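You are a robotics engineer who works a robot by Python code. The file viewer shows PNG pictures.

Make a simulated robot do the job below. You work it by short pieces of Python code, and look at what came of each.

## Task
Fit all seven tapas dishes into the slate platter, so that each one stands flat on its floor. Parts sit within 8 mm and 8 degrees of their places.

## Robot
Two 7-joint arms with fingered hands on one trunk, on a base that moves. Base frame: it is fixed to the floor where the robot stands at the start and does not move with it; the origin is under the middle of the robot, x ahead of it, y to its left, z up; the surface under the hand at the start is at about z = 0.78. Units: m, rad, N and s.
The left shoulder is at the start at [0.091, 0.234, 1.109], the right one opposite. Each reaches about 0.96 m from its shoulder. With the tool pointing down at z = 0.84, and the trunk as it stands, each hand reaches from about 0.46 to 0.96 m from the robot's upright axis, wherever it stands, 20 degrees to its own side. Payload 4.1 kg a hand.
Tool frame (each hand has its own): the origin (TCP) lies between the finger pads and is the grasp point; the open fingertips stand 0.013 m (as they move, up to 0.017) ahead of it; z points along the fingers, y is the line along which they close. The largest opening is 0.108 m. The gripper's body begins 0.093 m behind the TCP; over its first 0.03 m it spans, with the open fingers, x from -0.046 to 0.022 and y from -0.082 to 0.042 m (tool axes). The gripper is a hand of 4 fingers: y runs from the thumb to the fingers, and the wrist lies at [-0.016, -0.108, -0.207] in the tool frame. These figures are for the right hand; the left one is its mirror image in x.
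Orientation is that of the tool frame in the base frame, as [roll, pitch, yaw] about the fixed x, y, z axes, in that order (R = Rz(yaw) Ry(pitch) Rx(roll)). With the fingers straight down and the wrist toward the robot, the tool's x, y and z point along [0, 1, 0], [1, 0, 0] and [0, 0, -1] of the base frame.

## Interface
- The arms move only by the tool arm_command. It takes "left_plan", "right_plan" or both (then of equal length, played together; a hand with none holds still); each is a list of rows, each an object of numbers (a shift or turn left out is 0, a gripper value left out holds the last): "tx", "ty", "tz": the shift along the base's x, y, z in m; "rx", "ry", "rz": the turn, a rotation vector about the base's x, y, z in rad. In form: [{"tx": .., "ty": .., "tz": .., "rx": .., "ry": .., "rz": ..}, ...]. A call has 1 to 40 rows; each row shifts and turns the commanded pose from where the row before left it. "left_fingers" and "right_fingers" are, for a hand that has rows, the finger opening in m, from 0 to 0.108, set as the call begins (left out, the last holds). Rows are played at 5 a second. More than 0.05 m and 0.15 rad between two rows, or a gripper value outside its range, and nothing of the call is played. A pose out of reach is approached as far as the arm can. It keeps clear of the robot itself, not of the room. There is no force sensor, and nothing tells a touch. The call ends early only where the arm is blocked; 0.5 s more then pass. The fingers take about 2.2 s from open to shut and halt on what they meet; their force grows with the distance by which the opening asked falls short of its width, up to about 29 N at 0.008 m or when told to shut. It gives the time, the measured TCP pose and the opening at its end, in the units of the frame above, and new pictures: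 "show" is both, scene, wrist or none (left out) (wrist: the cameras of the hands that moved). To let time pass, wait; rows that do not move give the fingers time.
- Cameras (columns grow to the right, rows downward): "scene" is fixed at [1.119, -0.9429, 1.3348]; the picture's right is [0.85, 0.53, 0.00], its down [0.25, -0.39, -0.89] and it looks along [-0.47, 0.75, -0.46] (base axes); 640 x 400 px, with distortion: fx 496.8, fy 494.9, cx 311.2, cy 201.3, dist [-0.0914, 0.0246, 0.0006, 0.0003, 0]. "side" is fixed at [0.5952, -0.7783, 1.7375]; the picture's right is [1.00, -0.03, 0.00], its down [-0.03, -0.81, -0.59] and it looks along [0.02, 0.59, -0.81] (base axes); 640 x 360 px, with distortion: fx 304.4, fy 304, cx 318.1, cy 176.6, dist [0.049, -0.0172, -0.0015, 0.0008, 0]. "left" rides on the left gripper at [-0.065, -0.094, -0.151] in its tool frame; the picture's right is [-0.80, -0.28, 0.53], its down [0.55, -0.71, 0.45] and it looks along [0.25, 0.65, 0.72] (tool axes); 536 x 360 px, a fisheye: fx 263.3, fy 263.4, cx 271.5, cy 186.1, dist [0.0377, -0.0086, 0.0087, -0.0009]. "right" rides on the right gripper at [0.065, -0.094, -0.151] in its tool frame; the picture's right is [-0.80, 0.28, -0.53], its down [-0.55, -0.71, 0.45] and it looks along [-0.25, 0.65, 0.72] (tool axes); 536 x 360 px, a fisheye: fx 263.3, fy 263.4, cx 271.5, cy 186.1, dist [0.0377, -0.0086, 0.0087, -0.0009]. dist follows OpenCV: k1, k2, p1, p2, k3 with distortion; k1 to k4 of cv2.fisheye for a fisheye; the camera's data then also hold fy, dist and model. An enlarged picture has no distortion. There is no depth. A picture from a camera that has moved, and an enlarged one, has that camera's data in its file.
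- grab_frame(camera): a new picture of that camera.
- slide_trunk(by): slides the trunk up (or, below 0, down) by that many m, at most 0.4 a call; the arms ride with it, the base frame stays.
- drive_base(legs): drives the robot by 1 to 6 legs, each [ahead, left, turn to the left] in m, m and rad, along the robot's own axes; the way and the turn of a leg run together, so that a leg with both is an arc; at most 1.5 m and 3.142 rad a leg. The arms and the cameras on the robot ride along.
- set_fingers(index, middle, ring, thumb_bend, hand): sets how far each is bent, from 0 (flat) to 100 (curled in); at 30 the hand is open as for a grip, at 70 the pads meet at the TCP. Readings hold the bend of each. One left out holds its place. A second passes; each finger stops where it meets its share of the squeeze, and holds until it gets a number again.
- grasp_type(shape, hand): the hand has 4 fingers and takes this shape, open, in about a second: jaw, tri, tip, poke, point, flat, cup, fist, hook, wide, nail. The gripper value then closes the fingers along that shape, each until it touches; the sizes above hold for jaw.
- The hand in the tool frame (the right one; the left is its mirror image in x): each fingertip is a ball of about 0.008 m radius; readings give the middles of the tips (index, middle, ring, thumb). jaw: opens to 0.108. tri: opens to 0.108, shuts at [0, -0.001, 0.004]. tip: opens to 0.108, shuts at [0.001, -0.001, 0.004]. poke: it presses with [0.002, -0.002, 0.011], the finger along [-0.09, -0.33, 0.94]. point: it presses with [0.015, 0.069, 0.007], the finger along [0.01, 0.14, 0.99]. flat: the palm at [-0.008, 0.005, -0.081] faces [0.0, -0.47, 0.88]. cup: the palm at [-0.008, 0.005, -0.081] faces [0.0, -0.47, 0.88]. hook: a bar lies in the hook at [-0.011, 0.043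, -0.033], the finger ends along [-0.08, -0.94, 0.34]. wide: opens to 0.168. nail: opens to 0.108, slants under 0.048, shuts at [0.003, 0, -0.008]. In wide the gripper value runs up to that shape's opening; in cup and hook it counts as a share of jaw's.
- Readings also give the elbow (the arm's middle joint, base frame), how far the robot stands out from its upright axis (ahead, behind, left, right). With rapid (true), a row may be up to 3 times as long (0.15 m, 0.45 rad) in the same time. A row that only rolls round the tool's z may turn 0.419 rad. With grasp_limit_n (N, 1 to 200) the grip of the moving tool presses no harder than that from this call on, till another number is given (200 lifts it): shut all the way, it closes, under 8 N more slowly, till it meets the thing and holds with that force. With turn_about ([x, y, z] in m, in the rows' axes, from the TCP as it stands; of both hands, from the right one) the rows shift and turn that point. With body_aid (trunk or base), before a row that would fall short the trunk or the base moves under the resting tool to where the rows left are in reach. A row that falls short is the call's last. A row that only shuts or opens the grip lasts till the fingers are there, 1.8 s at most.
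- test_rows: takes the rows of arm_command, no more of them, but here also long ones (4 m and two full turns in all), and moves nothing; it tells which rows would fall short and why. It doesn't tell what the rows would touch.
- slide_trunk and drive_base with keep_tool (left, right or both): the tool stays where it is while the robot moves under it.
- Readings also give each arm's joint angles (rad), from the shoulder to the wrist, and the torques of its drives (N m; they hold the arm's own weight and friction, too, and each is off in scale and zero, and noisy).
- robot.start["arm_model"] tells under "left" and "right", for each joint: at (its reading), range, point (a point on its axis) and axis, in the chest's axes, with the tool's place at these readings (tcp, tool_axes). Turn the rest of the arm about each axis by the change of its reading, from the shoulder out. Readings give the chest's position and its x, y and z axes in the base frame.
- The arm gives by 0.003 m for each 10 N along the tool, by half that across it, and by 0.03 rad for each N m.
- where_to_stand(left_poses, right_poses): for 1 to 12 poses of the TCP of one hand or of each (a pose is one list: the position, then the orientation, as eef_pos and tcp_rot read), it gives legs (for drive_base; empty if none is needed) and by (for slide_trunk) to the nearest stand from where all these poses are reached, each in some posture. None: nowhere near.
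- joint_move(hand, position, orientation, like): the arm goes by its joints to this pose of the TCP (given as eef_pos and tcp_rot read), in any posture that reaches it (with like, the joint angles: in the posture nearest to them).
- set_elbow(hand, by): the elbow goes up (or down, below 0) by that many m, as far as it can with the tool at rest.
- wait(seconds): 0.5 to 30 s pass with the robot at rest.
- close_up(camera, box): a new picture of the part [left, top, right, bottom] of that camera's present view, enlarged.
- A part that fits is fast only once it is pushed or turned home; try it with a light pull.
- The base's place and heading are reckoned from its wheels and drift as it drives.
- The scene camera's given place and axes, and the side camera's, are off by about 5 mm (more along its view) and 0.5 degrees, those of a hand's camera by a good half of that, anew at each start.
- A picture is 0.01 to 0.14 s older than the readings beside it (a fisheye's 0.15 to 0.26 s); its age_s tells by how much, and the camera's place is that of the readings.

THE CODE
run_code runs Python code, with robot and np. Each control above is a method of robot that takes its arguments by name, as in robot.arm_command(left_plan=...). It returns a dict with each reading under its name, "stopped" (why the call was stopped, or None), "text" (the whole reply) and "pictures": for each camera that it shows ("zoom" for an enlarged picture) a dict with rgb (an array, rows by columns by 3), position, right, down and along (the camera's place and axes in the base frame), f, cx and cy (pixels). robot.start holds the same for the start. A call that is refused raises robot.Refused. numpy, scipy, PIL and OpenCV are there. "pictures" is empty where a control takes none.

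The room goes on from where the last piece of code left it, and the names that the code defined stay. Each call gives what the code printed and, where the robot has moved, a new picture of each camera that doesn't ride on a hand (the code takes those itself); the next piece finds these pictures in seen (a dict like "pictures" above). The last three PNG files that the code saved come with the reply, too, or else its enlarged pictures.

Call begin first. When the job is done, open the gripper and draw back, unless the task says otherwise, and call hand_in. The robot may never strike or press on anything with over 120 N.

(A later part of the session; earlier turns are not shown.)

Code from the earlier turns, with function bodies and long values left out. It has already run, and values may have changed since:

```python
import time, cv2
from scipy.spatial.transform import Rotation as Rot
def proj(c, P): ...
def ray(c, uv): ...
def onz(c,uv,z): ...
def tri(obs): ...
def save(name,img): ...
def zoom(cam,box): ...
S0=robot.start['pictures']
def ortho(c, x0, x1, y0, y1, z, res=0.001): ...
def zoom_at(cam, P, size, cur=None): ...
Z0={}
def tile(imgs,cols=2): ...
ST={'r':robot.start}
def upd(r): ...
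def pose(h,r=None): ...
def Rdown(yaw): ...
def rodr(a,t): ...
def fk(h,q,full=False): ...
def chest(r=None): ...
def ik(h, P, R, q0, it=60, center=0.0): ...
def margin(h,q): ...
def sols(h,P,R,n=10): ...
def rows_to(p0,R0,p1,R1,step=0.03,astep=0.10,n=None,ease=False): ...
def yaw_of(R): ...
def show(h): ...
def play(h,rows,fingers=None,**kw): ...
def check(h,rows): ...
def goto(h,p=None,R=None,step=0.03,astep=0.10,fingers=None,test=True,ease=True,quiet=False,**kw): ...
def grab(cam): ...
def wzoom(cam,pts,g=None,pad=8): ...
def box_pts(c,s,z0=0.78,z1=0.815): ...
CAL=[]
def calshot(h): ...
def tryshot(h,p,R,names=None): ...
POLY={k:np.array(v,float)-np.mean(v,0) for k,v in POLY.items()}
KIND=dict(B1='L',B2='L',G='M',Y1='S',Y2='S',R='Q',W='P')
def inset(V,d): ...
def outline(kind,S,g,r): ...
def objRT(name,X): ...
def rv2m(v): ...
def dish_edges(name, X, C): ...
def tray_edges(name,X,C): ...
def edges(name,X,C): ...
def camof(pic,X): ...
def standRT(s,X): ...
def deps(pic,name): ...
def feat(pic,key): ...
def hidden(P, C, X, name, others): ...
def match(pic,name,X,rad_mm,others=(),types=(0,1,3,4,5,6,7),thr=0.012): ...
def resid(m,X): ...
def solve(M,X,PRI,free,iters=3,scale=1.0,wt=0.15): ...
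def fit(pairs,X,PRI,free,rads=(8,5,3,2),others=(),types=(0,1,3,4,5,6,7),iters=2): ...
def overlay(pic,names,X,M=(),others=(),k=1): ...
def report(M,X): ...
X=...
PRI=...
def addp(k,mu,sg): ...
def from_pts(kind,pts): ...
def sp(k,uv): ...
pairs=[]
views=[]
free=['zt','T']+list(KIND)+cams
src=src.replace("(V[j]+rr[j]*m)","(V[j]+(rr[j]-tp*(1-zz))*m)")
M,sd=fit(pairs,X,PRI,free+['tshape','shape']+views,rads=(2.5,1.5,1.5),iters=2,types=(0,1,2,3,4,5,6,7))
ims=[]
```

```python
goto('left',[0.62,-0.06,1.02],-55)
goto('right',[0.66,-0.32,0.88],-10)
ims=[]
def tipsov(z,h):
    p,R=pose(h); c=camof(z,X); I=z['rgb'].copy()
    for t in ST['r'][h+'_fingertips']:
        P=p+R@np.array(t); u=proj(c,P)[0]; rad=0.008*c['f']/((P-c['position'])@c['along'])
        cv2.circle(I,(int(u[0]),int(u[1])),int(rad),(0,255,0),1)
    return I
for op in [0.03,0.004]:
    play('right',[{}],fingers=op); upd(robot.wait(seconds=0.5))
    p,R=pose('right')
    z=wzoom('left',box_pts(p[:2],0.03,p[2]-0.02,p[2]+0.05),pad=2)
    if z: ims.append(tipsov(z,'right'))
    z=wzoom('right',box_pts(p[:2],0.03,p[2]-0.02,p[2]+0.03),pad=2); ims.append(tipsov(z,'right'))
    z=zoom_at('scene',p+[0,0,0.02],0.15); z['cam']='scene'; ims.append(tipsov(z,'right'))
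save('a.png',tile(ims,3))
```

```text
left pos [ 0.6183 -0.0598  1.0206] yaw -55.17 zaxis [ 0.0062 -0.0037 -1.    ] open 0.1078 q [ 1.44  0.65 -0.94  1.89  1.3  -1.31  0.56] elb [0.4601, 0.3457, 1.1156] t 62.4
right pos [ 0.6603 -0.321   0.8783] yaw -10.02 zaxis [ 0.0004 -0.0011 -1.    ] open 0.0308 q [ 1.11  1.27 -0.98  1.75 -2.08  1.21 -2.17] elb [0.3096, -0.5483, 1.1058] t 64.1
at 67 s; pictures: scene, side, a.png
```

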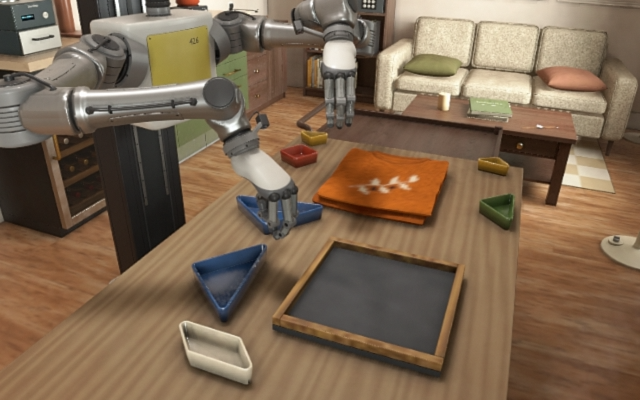

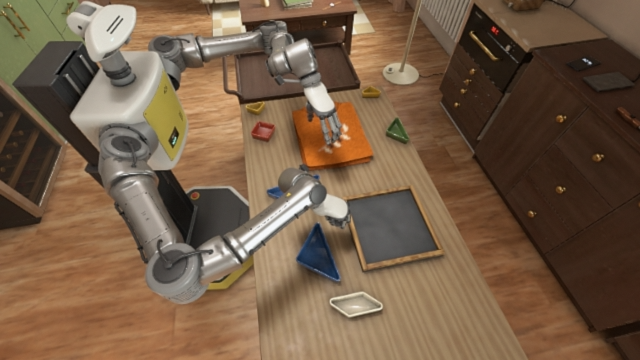

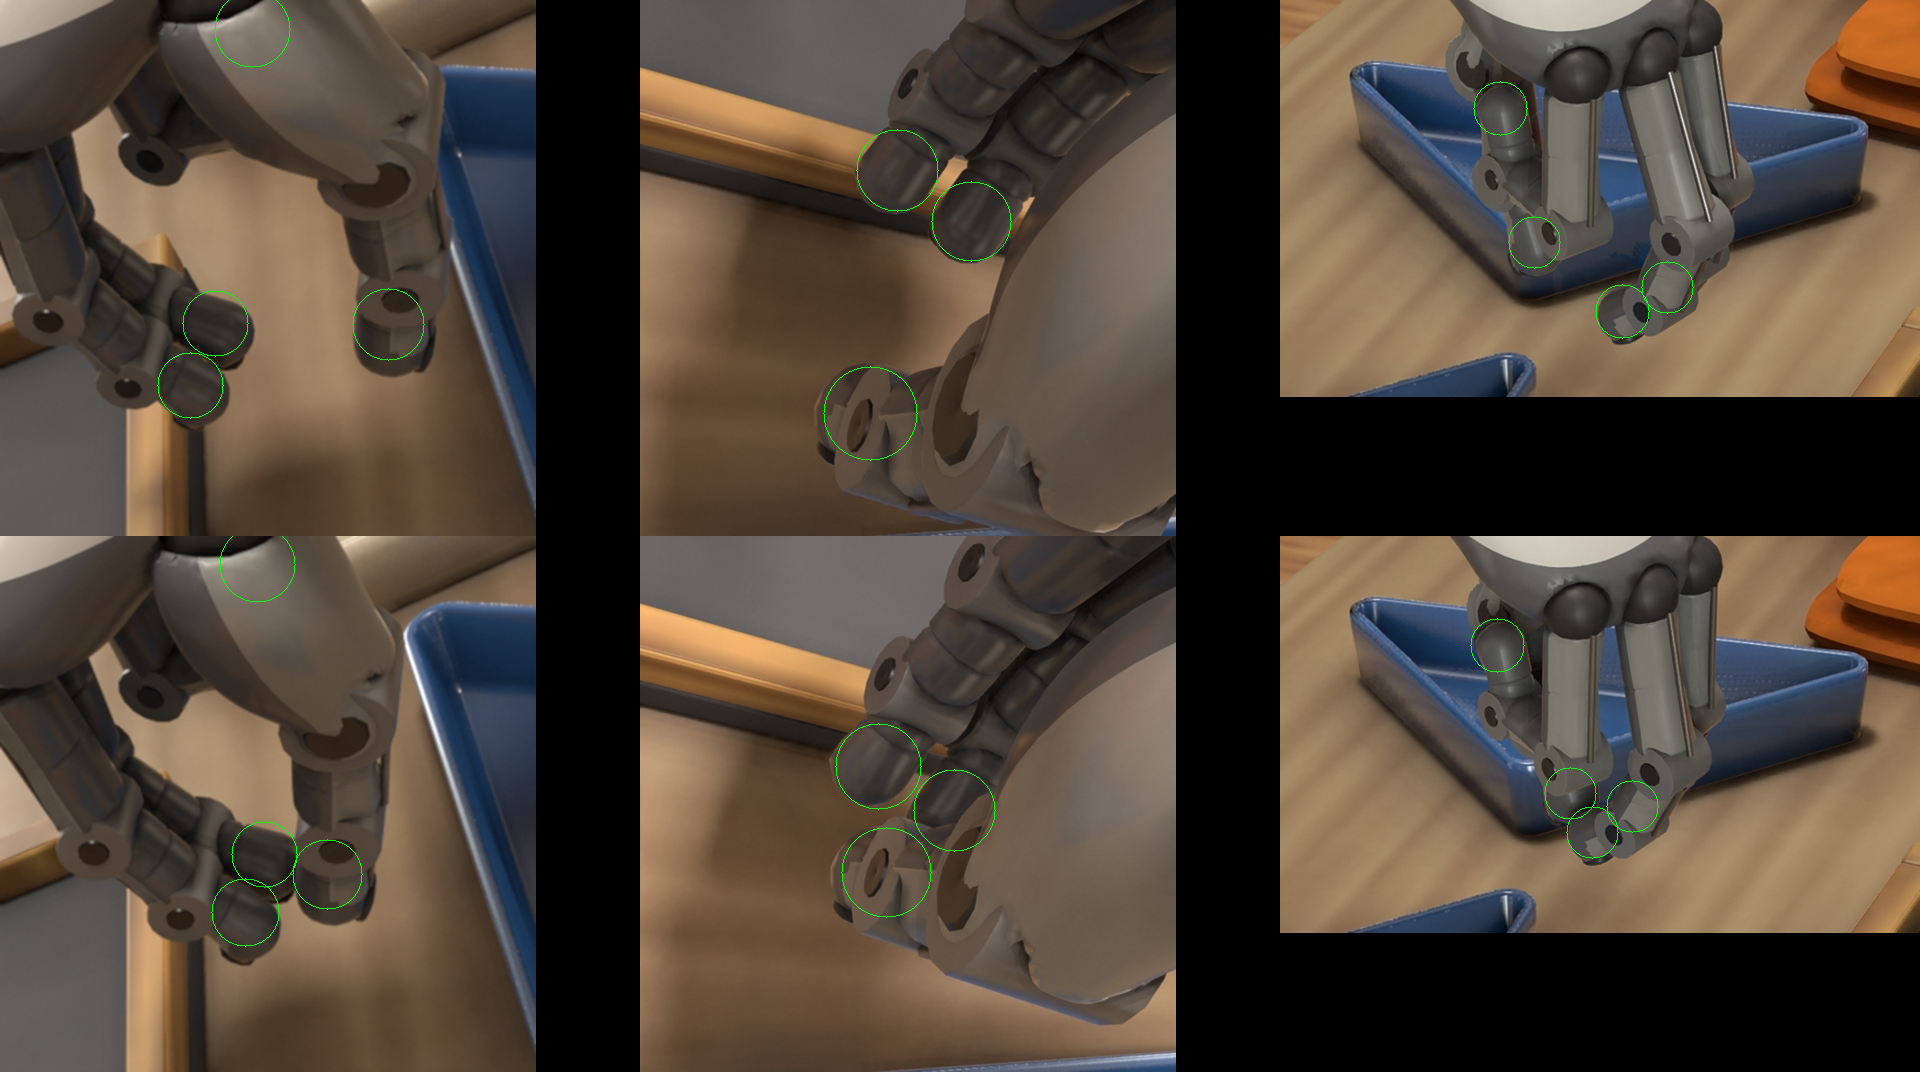

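```python
sdc=camof(dict(S0['side'],cam='side'),X); scc=camof(dict(S0['scene'],cam='scene'),X)
print('rack',onz(sdc,[(62,150),(32,226)],0), onz(scc,[(118,212),(38,236)],0))
print('edge near',onz(sdc,[(241,106),(250,220),(261,355)],0.781)); print('edge far',onz(sdc,[(381,87),(440,195),(527,358)],0.781))
print('base top',onz(sdc,[(152,238),(168,272),(222,275),(252,245),(247,205),(232,187),(190,188)],0.25))
goto('right',[0.50,-0.36,0.97],-15)
goto('left',[0.52,0.12,1.0],-25)
ST['r']['stands out']
print(ST['r']['stands out'],ST['r']['robot x, y, heading'],ST['r']['chest position'])
```

```text
rack [[-1.2364  0.7939  0.    ]
 [-1.1361  0.1709 -0.    ]] [[-1.0846  0.5348  0.    ]
 [-1.2273  0.1283  0.    ]]
edge near [[ 0.2724  0.3411  0.781 ]
 [ 0.3722 -0.258   0.781 ]
 [ 0.4439 -0.6676  0.781 ]]
edge far [[ 0.9433  0.4583  0.781 ]
 [ 1.0642 -0.1757  0.781 ]
 [ 1.1512 -0.6925  0.781 ]]
base top [[-0.2472 -0.0581  0.25  ]
 [-0.1185 -0.2413  0.25  ]
 [ 0.1443 -0.2666  0.25  ]
 [ 0.274  -0.1167  0.25  ]
 [ 0.2226  0.1254  0.25  ]
 [ 0.1219  0.2517  0.25  ]
 [-0.1203  0.2523  0.25  ]]
right pos [ 0.4998 -0.3578  0.9703] yaw -14.71 zaxis [ 0.0026  0.0076 -1.    ] open 0.0043 q [ 1.09  1.72 -0.84  2.2  -1.84  1.29 -2.01] elb [0.1716, -0.5989, 1.1954] t 69.4
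left pos [0.5216 0.122  0.9998] yaw -25.31 zaxis [-0.002   0.0042 -1.    ] open 0.1078 q [ 1.23  1.1  -0.85  2.48  1.18 -1.5   1.17] elb [0.3635, 0.5041, 1.1082] t 71.8
[0.605, 0.289, 0.577, 0.68] [0.0005, -0.0002, 0.002] [0.0035, 0.0004, 1.0904]
at 72 s; pictures: scene, side
```

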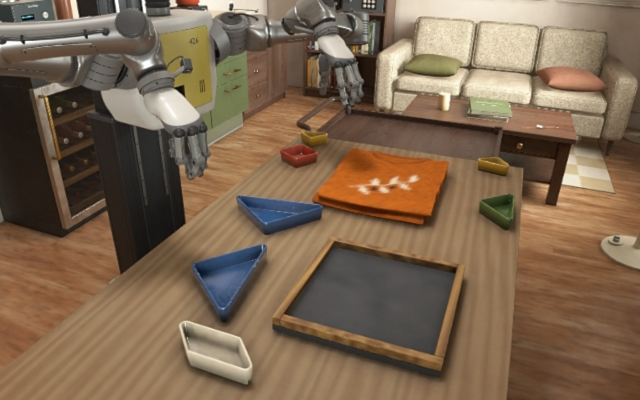

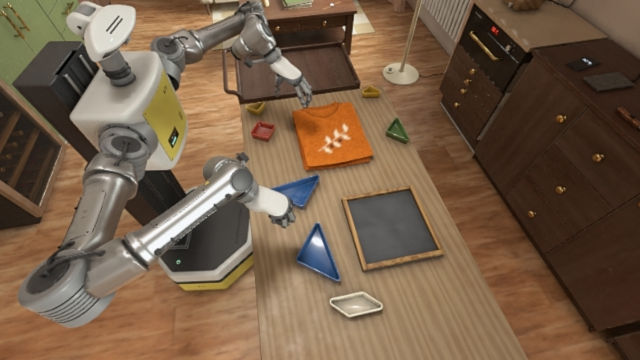

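```python
r=upd(robot.drive_base(legs=[[-0.45,0,0]]))
print(r['robot x, y, heading']); show('right'); show('left')
r=upd(robot.slide_trunk(by=-0.2)); show('right'); print(r['stands out'])
U1=grab('right'); U2=grab('left')
save('a.png',cv2.resize(np.hstack([U2['rgb'],U1['rgb']]),None,fx=1.6,fy=1.6,interpolation=cv2.INTER_CUBIC))
```

```text
[-0.4561, 0.0003, -0.008]
right pos [ 0.0455 -0.3615  0.969 ] yaw -15.06 zaxis [-0.0017  0.0077 -1.    ] open 0.0043 q [ 1.09  1.72 -0.85  2.19 -1.84  1.29 -2.02] elb [-0.282, -0.6012, 1.1949] t 74.6
left pos [0.0734 0.1178 0.998 ] yaw -25.83 zaxis [-0.0015  0.0052 -1.    ] open 0.1078 q [ 1.23  1.1  -0.85  2.48  1.18 -1.49  1.16] elb [-0.0837, 0.4971, 1.1104] t 74.6
right pos [ 0.0442 -0.3614  0.7717] yaw -14.89 zaxis [ 0.0011  0.0059 -1.    ] open 0.0043 q [ 1.1   1.72 -0.86  2.2  -1.84  1.29 -2.02] elb [-0.2847, -0.5998, 0.996] t 77.6
[0.605, 0.289, 0.577, 0.679]
at 78 s; pictures: scene, side, a.png
```

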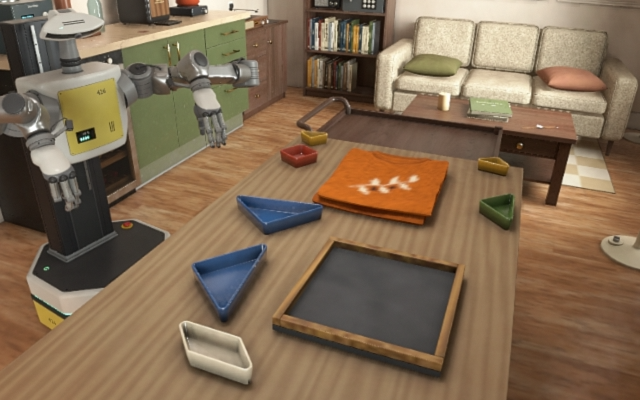

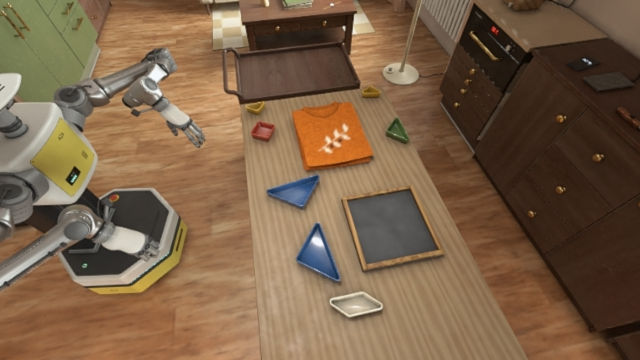

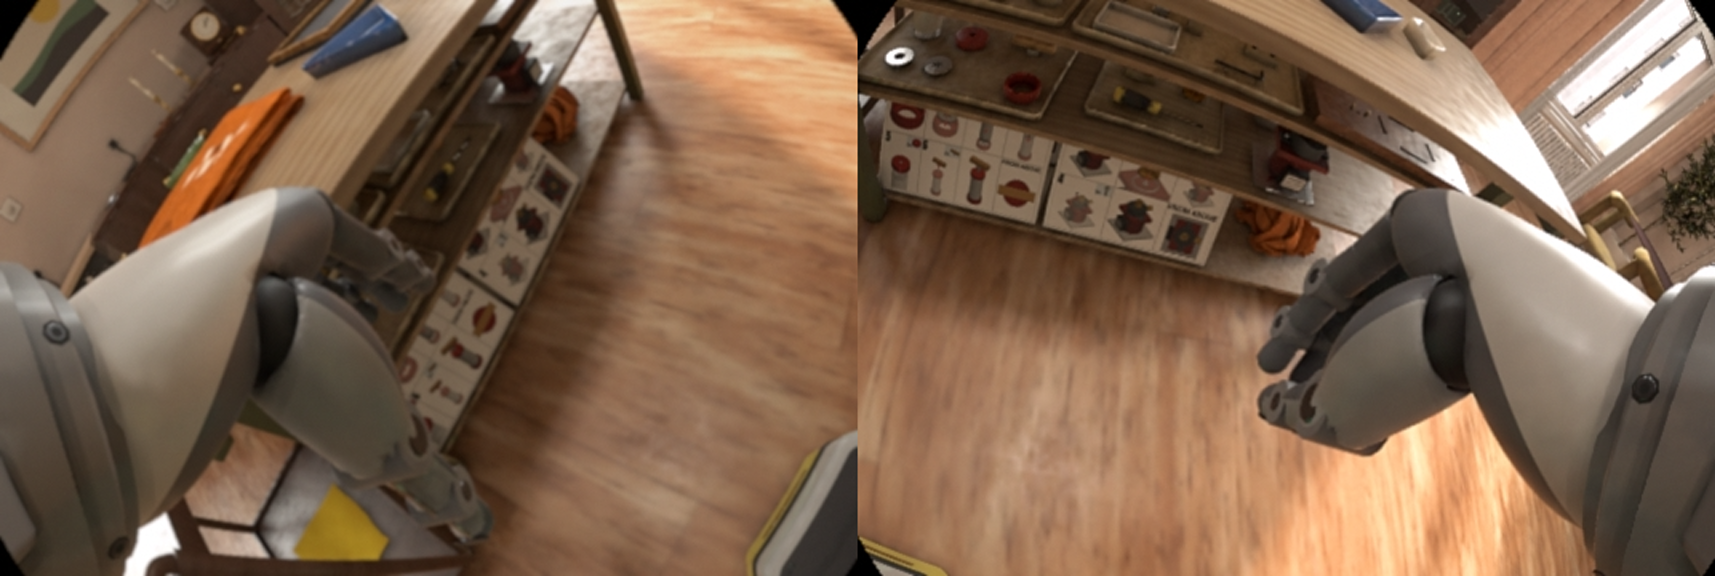

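```python
UA=dict(zoom('right',[0,0,300,200]),cam='right'); UAl=dict(zoom('left',[230,0,430,300]),cam='left')
r=upd(robot.slide_trunk(by=-0.25)); upd(robot.wait(seconds=0.5)); show('right')
UB=dict(zoom('right',[0,0,300,200]),cam='right'); UBl=dict(zoom('left',[230,0,430,300]),cam='left')
V1=dict(grab('right'),cam='right'); V2=dict(grab('left'),cam='left')
save('a.png',tile([UA['rgb'],UB['rgb'],UAl['rgb'],UBl['rgb']]))
save('b.png',cv2.resize(np.hstack([V2['rgb'],V1['rgb']]),None,fx=1.6,fy=1.6,interpolation=cv2.INTER_CUBIC))
print(UA['rgb'].shape,UAl['rgb'].shape)
```

```text
right pos [ 0.0442 -0.3604  0.5212] yaw -15.00 zaxis [ 0.0012  0.0059 -1.    ] open 0.0043 q [ 1.1   1.72 -0.86  2.19 -1.84  1.28 -2.01] elb [-0.2822, -0.5996, 0.7463] t 81.8
(536, 536, 3) (536, 536, 3)
at 82 s; pictures: scene, side, a.png, b.png
```

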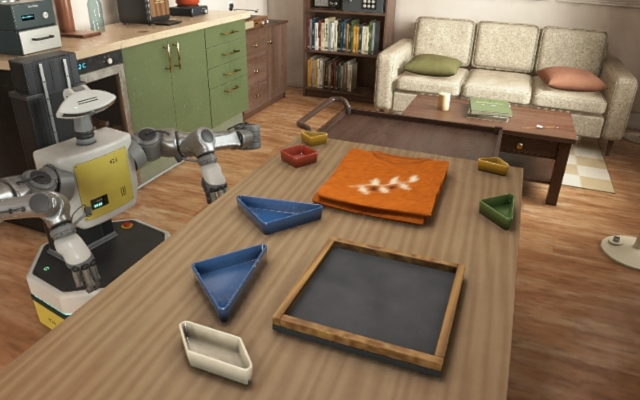

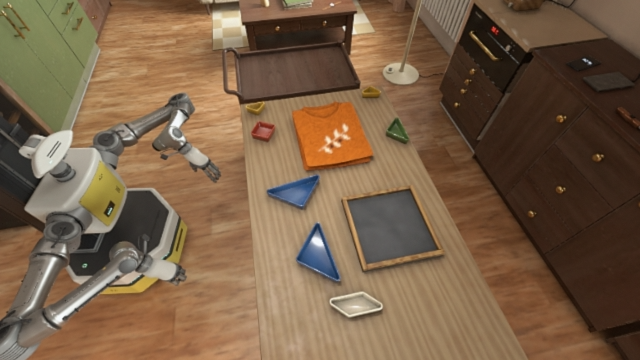

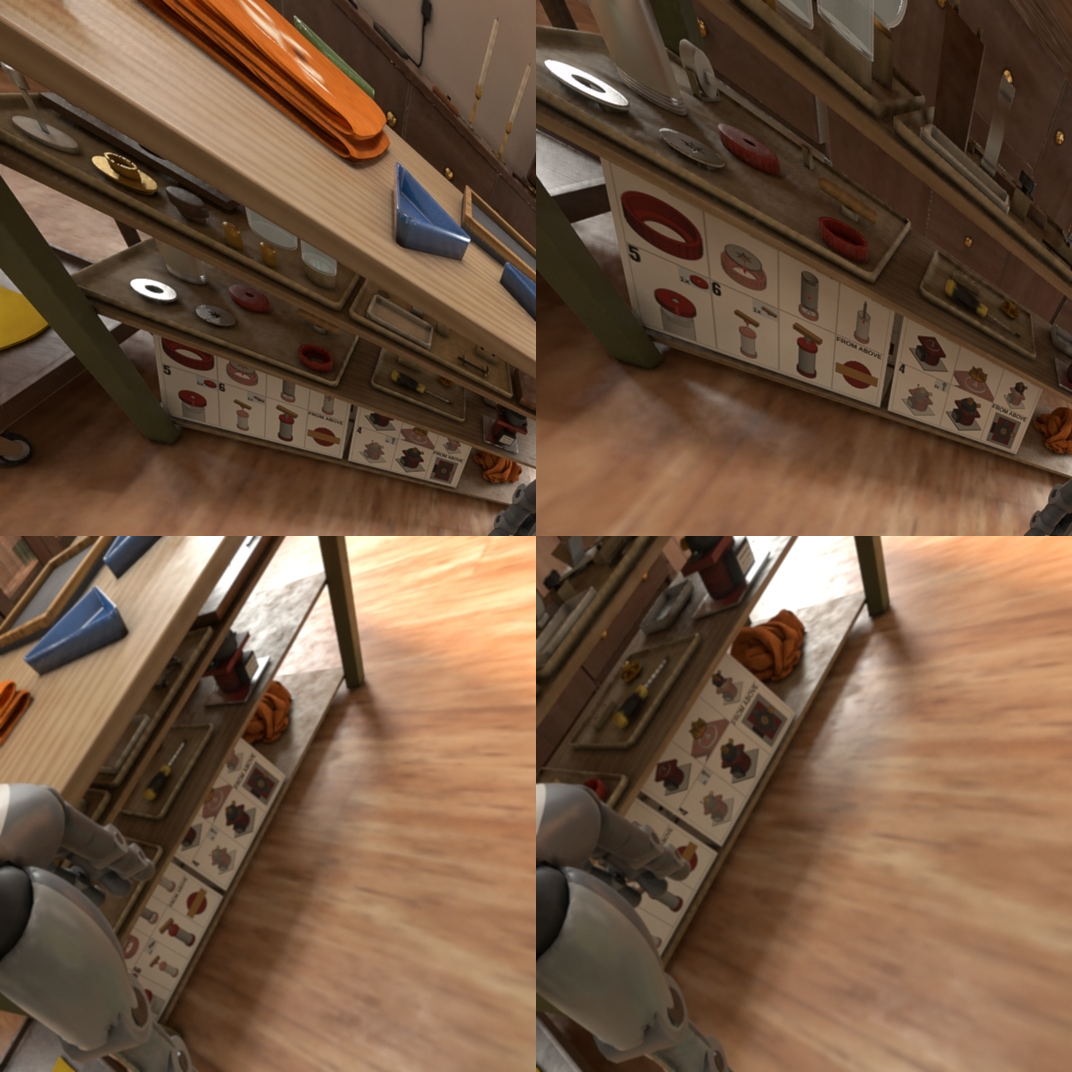

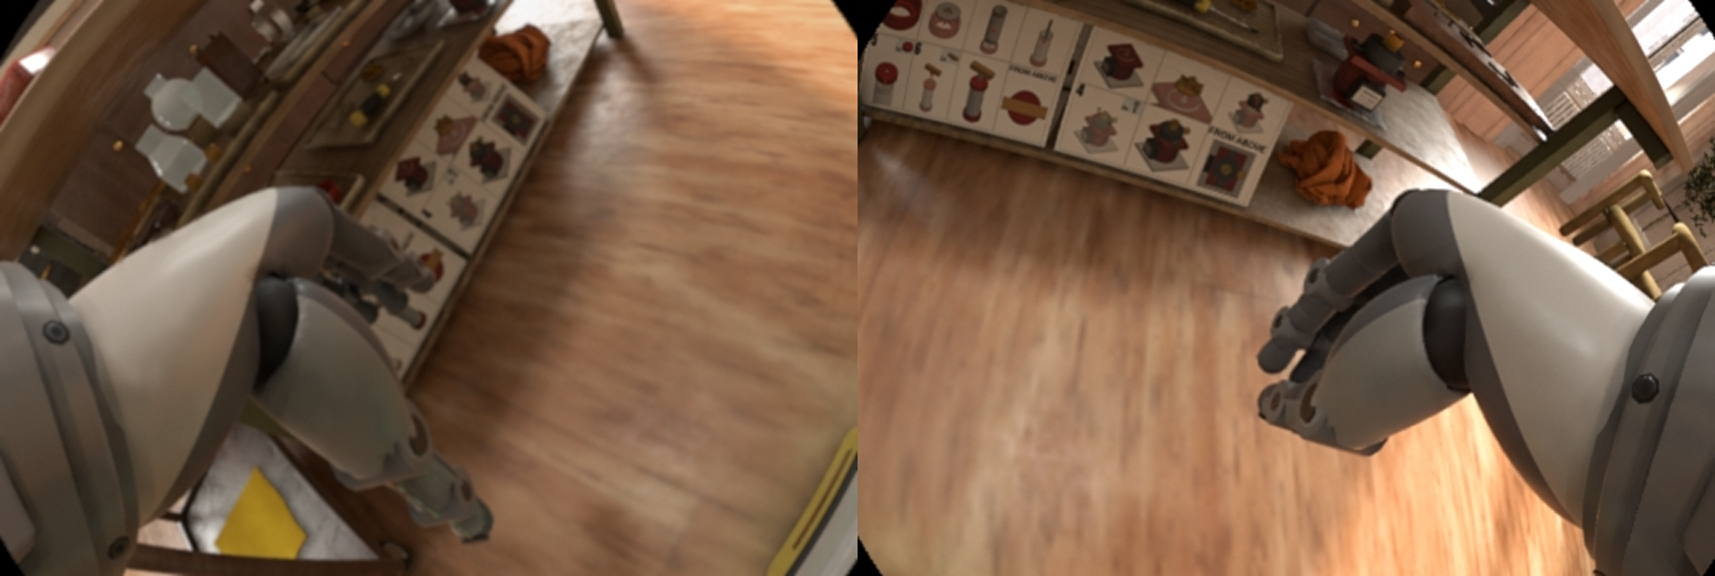

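```python
TA=np.radians(10); UVm=rodr([0,0,1],TA)
def uv_(p): return np.asarray(p)@UVm
a,b,al,bl=[camof(z,X) for z in (UA,UB,UAl,UBl)]
def T2(c1,u1,c2,u2):
    p,e=tri([(c1,u1),(c2,u2)]); return uv_(p),round(e[0],4)
print('left leg foot',uv_(onz(a,[(150,440),(172,444)],0)),uv_(onz(b,[(618-536,358),(652-536,369)],0)))
print('right leg foot',uv_(onz(al,[(348,687-536),(363,685-536)],0)))
print('card1 bottom right',T2(a,(341,458),b,(881-536,407)))
print('card2 bottom right',T2(a,(457,489),b,(1016-536,455)), T2(al,(272,806-536),bl,(781-536,740-536)))
print('card1 bottom left',T2(a,(165,415),b,(641-536,326)))
print('tray corner',T2(a,(335,386),b,(870-536,282)))
print('washer',T2(a,(153,290),b,(586-536,85)))
print('table edge',uv_(np.array([[0.2724,0.3411,0.78],[0.4439,-0.6676,0.78]])))
for k in ['T']+list(KIND): print(k,uv_([*X[k][:2],0]),np.degrees(X[k][5])-10)
r=upd(robot.slide_trunk(by=0.3)); r=upd(robot.slide_trunk(by=0.25)); show('right'); print(r['chest position'],r['trunk travel left (down, up)'])
```

```text
left leg foot [[0.4924 0.2925 0.    ]
 [0.4944 0.2531 0.    ]] [[0.4963 0.2964 0.    ]
 [0.4932 0.2528 0.    ]]
right leg foot [[ 0.5171 -1.0127  0.    ]
 [ 0.4703 -1.0144  0.    ]]
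card1 bottom right (array([ 0.556 , -0.1467,  0.0487]), np.float64(0.0017))
card2 bottom right (array([ 0.5488, -0.5983,  0.0424]), np.float64(0.0038)) (array([ 0.4928, -0.4409,  0.1144]), np.float64(0.0062))
card1 bottom left (array([0.5513, 0.2707, 0.053 ]), np.float64(0.0004))
tray corner (array([ 0.5684, -0.1214,  0.3536]), np.float64(0.0018))
washer (array([0.6314, 0.2146, 0.3726]), np.float64(0.0014))
table edge [[ 0.3275  0.2886  0.78  ]
 [ 0.3212 -0.7345  0.78  ]]
T [ 0.7885 -0.443   0.    ] -0.015010610189920115
B1 [ 0.4983 -0.2446  0.    ] -171.32773705973744
B2 [ 0.5288 -0.496   0.    ] 96.88649804349949
G [ 0.9725 -0.0263  0.    ] 90.03737772989587
Y1 [0.3943 0.2435 0.    ] -172.16983809745838
Y2 [0.94   0.2374 0.    ] -11.99546290646498
R [0.4121 0.089  0.    ] -29.977784150800147
W [ 0.6032 -0.6678  0.    ] 0.173931881076566
right pos [ 0.046  -0.3616  1.0705] yaw -14.88 zaxis [ 0.      0.0062 -1.    ] open 0.0043 q [ 1.07  1.71 -0.83  2.2  -1.84  1.29 -2.02] elb [-0.2808, -0.5989, 1.2926] t 89.6
[-0.4484, -0.0024, 1.1922] [-0.697, 0.243]
at 90 s; pictures: scene, side
```

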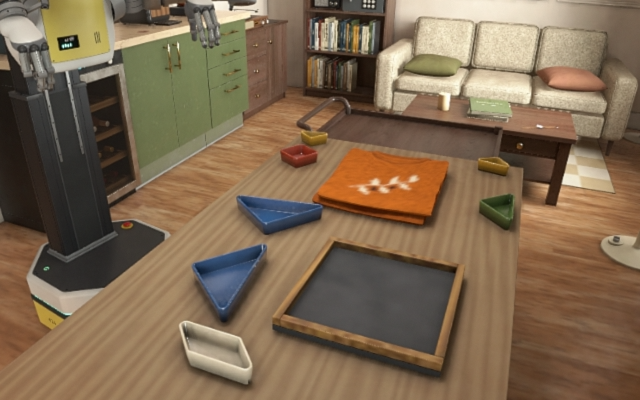

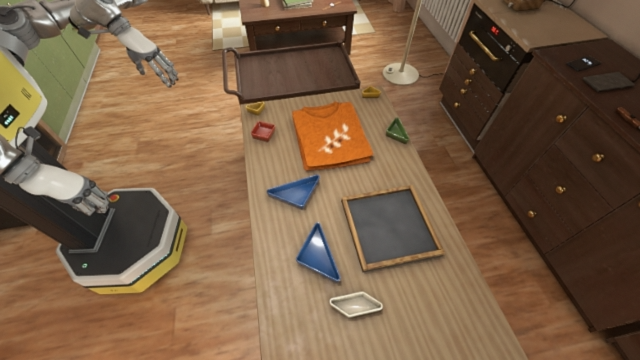

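```python
LAY={'LA':([(4,0),(2,2),(4,4)],90),'LB':([(0,4),(2,2),(4,4)],180),'S1':([(0,4),(1,3),(0,2)],270),'Q':([(2,2),(1,3),(0,2),(1,1)],-45),
     'S2':([(2,2),(1,1),(3,1)],0),'P':([(4,0),(3,1),(1,1),(2,0)],0),'M':([(2,0),(0,2),(0,0)],135)}
SLOT=dict(B2='LA',B1='LB',Y1='S1',R='Q',Y2='S2',W='P',G='M')
SS=0.2396
def slot_pose(nm,d=(0,0)):
    V,a=LAY[SLOT[nm]]; c=(np.mean(V,0)-2)*SS/4+np.array(d); R,T=objRT('T',X)
    return R@rodr([0,0,1],np.radians(a)), T+R@np.r_[c,X['tshape'][2]]
def wall_grip(nm,i,thumb_in,along=0.0,depth=0.010):
    # tool pose in the dish frame; wall i from vertex i to i+1; grip at the foot of the centroid (+along)
    V,N=inset(POLY[KIND[nm]]*SS/4,0.0013+0.002+0.0004); n=N[i]; t=np.array([-n[1],n[0]])
    p=n*(n@V[i])+t*along; a=np.degrees(np.arctan2(n[1],n[0]))+(0 if thumb_in else 180)
    return np.r_[p,0.0308-depth+0.0035],Rdown(a)
def best_margin(h,P,R,stand,zc,branch=None,n=6):
    u,v,hd=stand; Rs=rodr([0,0,1],np.radians(10+hd)); ps=UVm@np.array([u,v,0])+[0,0,zc]
    s=sols(h,Rs.T@(P-ps),Rs.T@R,n); o={}
    for q in s:
        k=(int(np.sign(q[5])),int(np.sign(q[6]))); m=margin(h,q)[[0,1,2,3,4,5,6]].min()
        if k not in o or m>o[k][0]: o[k]=(m,q)
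    return ' | '.join('%.2f %s'%(m,np.round(q,1)) for k,(m,q) in sorted(o.items()))
for nm,i,ti in [('B2',0,True),('B1',0,False),('B1',0,True),('W',2,False),('W',2,True)]:
    g,Rg=wall_grip(nm,i,ti)
    for lab,(R,T) in [('pick',objRT(nm,X)),('place',slot_pose(nm))]:
        P=R@g+T; RR=R@Rg; print(nm,i,ti,lab,uv_(P),round(yaw_of(RR)-10))
        for zc in [1.15,1.3]:
            print('    ',zc,best_margin('right',P,RR,(0.16,-0.2,0),zc))
```

```text
B2 0 True pick [ 0.5647 -0.4916  0.8052] 7
     1.15 0.03 [-0.1  0.2  0.4  2.4 -2.6  1.8  3. ]
     1.3 0.30 [-0.   1.1 -1.   2.2 -0.1 -1.   1.2] | 0.18 [-0.3  0.2  0.2  2.1 -2.7  1.2  2.8]
B2 0 True place [ 0.9046 -0.443   0.8186] 0
     1.15 0.88 [ 0.9  0.9 -1.   1.6  0.7 -1.1  1. ]
     1.3 1.08 [ 0.8  0.7 -1.1  1.3  0.5 -0.9  1.1]
B1 0 False pick [ 0.4928 -0.2088  0.8052] -81
     1.15 0.24 [ 1.8  0.1 -1.9  2.3  1.7 -1.5 -2.5] | 0.51 [ 1.8  0.1 -2.   1.9 -1.4  1.4  0.3]
     1.3 
B1 0 False place [ 0.7885 -0.3269  0.8186] -90
     1.15 
     1.3 0.13 [ 0.6 -0.2 -0.2  1.  -0.6 -1.9  1.9]
B1 0 True pick [ 0.4928 -0.2088  0.8052] 99
     1.15 0.28 [ 1.8  0.6 -2.1  2.2 -2.6  0.2 -2.1] | 0.23 [ 0.8  0.7 -1.   2.1 -1.9  1.1  2.8]
     1.3 0.14 [ 1.4  0.6 -2.   1.9 -2.3  0.2 -2.9]
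B1 0 True place [ 0.7885 -0.3269  0.8186] 90
     1.15 0.83 [ 1.   0.8 -1.   1.7  1.7 -1.1 -0.7] | 1.08 [ 1.2  0.9 -1.5  1.3 -0.9  0.9  1.9]
     1.3 1.00 [ 1.   0.7 -1.6  1.  -0.8  0.8  1.6]
W 2 False pick [ 0.6031 -0.6415  0.8052] -90
     1.15 0.11 [ 1.8 -0.3  2.5  2.  -1.5 -0.5  0.3] | 0.46 [ 1.3  1.4 -1.8  2.  -2.   1.5 -0.6]
     1.3 0.20 [ 0.   0.2 -0.   1.8 -0.5 -1.8  1.5]
W 2 False place [ 0.8184 -0.5066  0.8186] -90
     1.15 
     1.3 0.11 [ 0.6  0.3 -0.6  1.2  0.1 -1.9  2.1] | 0.63 [ 1.3  0.6 -1.8  1.  -1.9  1.4 -0.8]
W 2 True pick [ 0.6031 -0.6415  0.8052] 90
     1.15 0.60 [ 0.2  1.4 -0.4  1.9  2.  -1.2 -1.3] | 0.93 [ 0.5  1.5 -1.   1.6 -0.8  1.1  1.3]
     1.3 0.84 [ 0.2  1.2 -0.6  1.7  1.8 -1.1 -1.5] | 1.13 [ 0.6  1.3 -1.4  1.3 -0.7  0.9  1. ]
W 2 True place [ 0.8184 -0.5066  0.8186] 90
     1.15 0.74 [ 0.9  1.  -0.9  1.4  1.9 -1.3 -1.2] | 0.03 [1.7 0.2 2.5 1.4 1.6 1.6 0.4]
     1.3 0.79 [ 0.8  0.8 -0.8  1.1  1.8 -1.2 -1.4] | 0.62 [ 0.9  0.8 -1.2  0.7 -0.9  1.2  1.3]
at 90 s; pictures: none, as the robot has not moved
```

```python
goto('left',[0.10,0.30,1.08],-25)
goto('right',[0.13,-0.36,1.05],-15)
R=Rdown(25)
r=upd(robot.joint_move(hand='right',position=[0.13,-0.30,1.0],orientation=list(Rot.from_matrix(R).as_euler('xyz')),like=[0.7,1.1,-1.0,2.0,0.8,-1.0,0.6]))
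show('right'); print(r['stands out'],r['robot x, y, heading'],r['chest position'])
```

```text
left pos [0.1004 0.2984 1.0808] yaw -24.91 zaxis [-0.0015  0.0029 -1.    ] open 0.1078 q [ 0.9   1.55 -0.67  2.35  1.36 -1.11  0.69] elb [-0.2391, 0.5962, 1.2406] t 92.4
right pos [ 0.1299 -0.36    1.0478] yaw -14.94 zaxis [ 0.0006 -0.0002 -1.    ] open 0.0043 q [ 1.09  1.5  -0.87  1.96 -1.95  1.32 -2.11] elb [-0.2142, -0.5895, 1.2538] t 94.4
right pos [ 0.1306 -0.2998  1.0003] yaw 24.88 zaxis [-0.0002  0.0043 -1.    ] open 0.0043 q [ 0.75  1.38 -0.7   2.26  1.14 -1.09  0.66] elb [-0.2198, -0.59, 1.1678] t 98.4
[0.64, 0.289, 0.67, 0.661] [-0.4559, 0.0003, -0.008] [-0.4487, -0.0006, 1.1887]
at 98 s; pictures: scene, side
```

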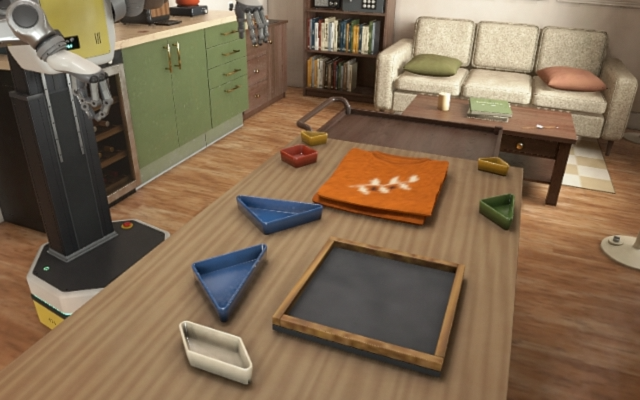

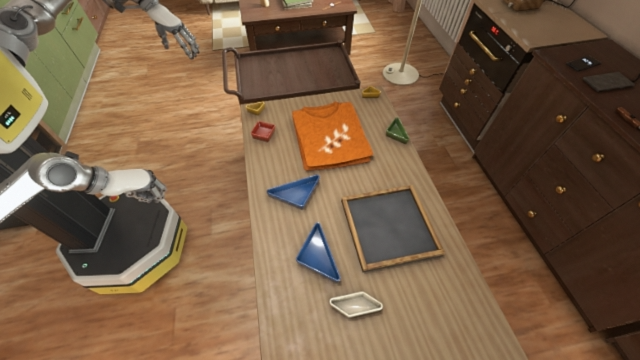

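```python
def base_uv():
    x,y,h=ST['r']['robot x, y, heading']; p=uv_([x,y,0]); return np.array([p[0],p[1],np.degrees(h)-10])
def drive_to(u,v,hd=0,order='turn',**kw):
    x,y,h=ST['r']['robot x, y, heading']; t=UVm@np.array([u,v,0]); H=np.radians(10+hd); legs=[]
    if order=='turn' and abs(H-h)>0.012: legs.append([0,0,float(H-h)]); h=H
    d=(t-[x,y,0])@rodr([0,0,1],h)
    if np.linalg.norm(d)>0.003: legs.append([float(d[0]),float(d[1]),0])
    if abs(H-h)>0.012: legs.append([0,0,float(H-h)])
    r=upd(robot.drive_base(legs=legs,**kw)); print('base',base_uv()); return r
upd(robot.slide_trunk(by=0.08))
drive_to(-0.1,-0.22); drive_to(0.10,-0.22)
show('right'); show('left')
g=grab('right'); save('a.png',np.hstack([grab('left')['rgb'],g['rgb']]))
```

```text
base [-0.0861 -0.2277  0.0841]
base [ 0.1017 -0.217  -0.2024]
right pos [ 0.7661 -0.3861  1.0819] yaw 35.48 zaxis [ 0.0005  0.0003 -1.    ] open 0.0043 q [ 0.75  1.38 -0.71  2.26  1.14 -1.08  0.66] elb [0.4818, -0.7342, 1.2494] t 106.3
left pos [0.6295 0.1978 1.1619] yaw -14.60 zaxis [-0.003  -0.0013 -1.    ] open 0.1078 q [ 0.9   1.56 -0.68  2.35  1.37 -1.1   0.69] elb [0.2438, 0.4311, 1.3231] t 106.3
at 106 s; pictures: scene, side, a.png
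```

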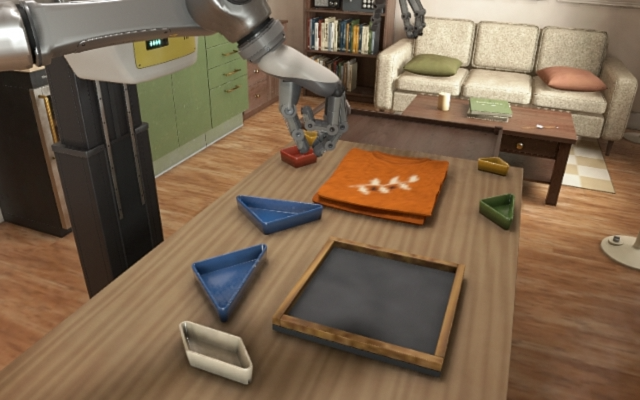

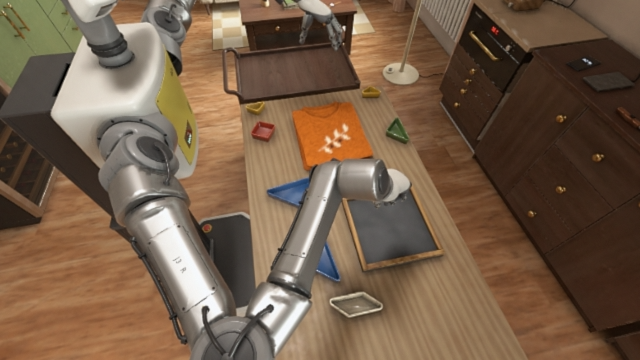

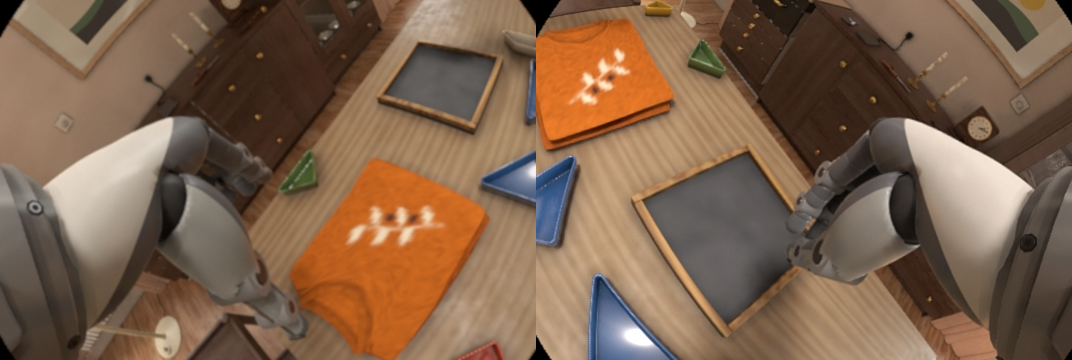

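```python
CUR={'stand':None,'n':0,'v':0}
def new_stand():
    prev=X[CUR['stand']].copy() if CUR['stand'] else np.zeros(6)
    CUR['n']+=1; k='st%d'%CUR['n']; addp(k,prev,[0.02,0.02,0.0007,0.0015,0.0015,0.03]); CUR['stand']=k; return k
def wpose(h):
    p,R=pose(h); Rs,t=standRT(CUR['stand'],X); return Rs@p+t,Rs@R
def to_rob(p,R):
    Rs,t=standRT(CUR['stand'],X); return Rs.T@(np.asarray(p)-t),Rs.T@R
def wgoto(h,p=None,R=None,**kw):
    p0,R0=wpose(h)
    p=p0 if p is None else p; R=R0 if R is None else (Rdown(R) if np.isscalar(R) else R)
    a,b=to_rob(p,R); return goto(h,a,b,**kw)
def capsules():
    caps=[]; Rs,ts=standRT(CUR['stand'],X); cp,cR=chest()
    for h in ['left','right']:
        p,R=wpose(h); m=np.array([-1,1,1]) if h=='left' else np.ones(3); W=lambda v:p+R@(np.array(v)*m)
        tips=[np.array(t)*m for t in ST['r'][h+'_fingertips']]
        for t,xk in zip(tips[:3],(0.014,-0.012,-0.036)):
            mid=np.array([(t[0]+xk)/2,max(t[1],0.01)*0.6+0.032,-0.028])
            caps+=[(W(t),W(mid),0.0105),(W(mid),W([xk,0.033,-0.085]),0.012)]
        t=tips[3]; mid=[-0.002,t[1]*0.6-0.02,-0.04]
        caps+=[(W(t),W(mid),0.0115),(W(mid),W([-0.006,-0.028,-0.085]),0.021),(W([-0.012,0.008,-0.10]),W([-0.016,-0.03,-0.135]),0.04)]
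        pts=fk(h,ST['r'][h+'_joint angles'],True)[2]@cR.T+cp; pts=pts@Rs.T+ts
        caps+=[(W([-0.016,-0.05,-0.155]),pts[5],0.05,h),(pts[5],pts[3],0.062,h),(pts[3],pts[1],0.075,h)]
    return caps
def mk_occl(cam):
    caps=[c for c in capsules() if not(len(c)==4 and c[3]==cam)]
    def f(P,C):
        hid=np.zeros(len(P),bool); D=C-P; L=np.linalg.norm(D,axis=1); D=D/L[:,None]
        for c in caps:
            a,b,r=c[:3]; n=max(2,int(np.linalg.norm(b-a)/r*2)+1)
            for q in np.linspace(a,b,n):
                t=np.clip(((q-P)*D).sum(1),0,L); hid|=np.linalg.norm(P+D*t[:,None]-q,axis=1)<r
        return hid
    return f
def obj_pts(nm):
    R,T=objRT(nm,X)
    if nm=='T': V=np.array([[-1,-1],[1,-1],[1,1],[-1,1]])*0.135; h=0.028
    else: V=inset(POLY[KIND[nm]]*SS/4,0.004)[0]; h=0.031
    return np.vstack([np.c_[V,np.zeros(len(V))],np.c_[V,np.full(len(V),h)]])@R.T+T
def new_view():
    CUR['v']+=1; k='w%d'%CUR['v']; addp(k,np.zeros(6),[0.0004]*3+[0.0012]*3); return k
def shots(cam,names,view=None,pad=10,minvis=8):
    # enlarged pictures of the named things; returns (picture,name) pairs
    wrist=cam in('left','right'); g=dict(grab(cam)) if wrist else dict(S0[cam]); g['cam']=cam
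    if wrist: g['stand']=CUR['stand']; g['view']=view or new_view()
    oc=mk_occl(cam); g['occl']=oc; g['handmask']=False; c=camof(g,X); H,W=g['rgb'].shape[:2]; out=[]
    for nm in names:
        P,N,T,vis,ty=edges(nm,X,c['position']); uv=proj(c,P)
        vis=vis&((P-c['position'])@c['along']>0.02)&(uv[:,0]>3)&(uv[:,0]<W-3)&(uv[:,1]>3)&(uv[:,1]<H-3)&~oc(P,c['position'])
        if vis.sum()<minvis: continue
        pd=pad if wrist else pad/2
        l,t=np.maximum(uv[vis].min(0)-pd,0); r,b=np.minimum(uv[vis].max(0)+pd,[W,H])
        z=dict(zoom(cam,[l,t,r,b])); z.update({k:g[k] for k in ('cam','stand','view','occl','handmask') if k in g}); out.append((z,nm))
    if wrist: CUR['g_'+cam]=g
    return out
def ov(pairs,M=(),fn='a.png',cols=3,others=(),k=1): save(fn,tile([overlay(p,[nm],X,M,others,k) for p,nm in pairs],cols))
ALL=['T']+list(KIND)
def vfree(pairs): return sorted({p['view'] for p,_ in pairs if p.get('view')})
def register(names=ALL,cams=('right','left'),rads=(20,10,5,3,2),new=True,extra=()):
    st=new_stand() if new else CUR['stand']
    prs=list(extra)
    for c in cams: prs+=shots(c,names,pad=16)
    fit(prs,X,PRI,[st],rads=rads[:-2],others=ALL)
    M,sd=fit(prs,X,PRI,[st]+vfree(prs),rads=rads[-2:],others=ALL,types=range(8))
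    print(st,X[st]*1000,sd[st]*1000); report(M,X); return prs,M
prs,M=register(); ov(prs,M,cols=4)
```

```text
st1 [ 1.0619  8.4336 -1.7814  2.609   0.3104  3.0861] [0.4626 0.432  0.3272 0.6891 0.8563 0.7429]
right w1 T n=85/102 med|r|=0.12mm in=1.00
right w1 B1 n=59/64 med|r|=0.13mm in=1.00
right w1 B2 n=122/169 med|r|=0.13mm in=0.92
right w1 G n=91/117 med|r|=0.12mm in=1.00
right w1 Y2 n=44/94 med|r|=0.38mm in=0.73
left w2 T n=175/239 med|r|=0.38mm in=0.88
left w2 B1 n=42/93 med|r|=0.22mm in=0.69
left w2 B2 n=63/92 med|r|=0.09mm in=1.00
left w2 G n=68/114 med|r|=0.09mm in=1.00
left w2 R n=42/58 med|r|=0.50mm in=0.98
left w2 W n=79/126 med|r|=0.22mm in=0.97
at 106 s; pictures: none, as the robot has not moved
```

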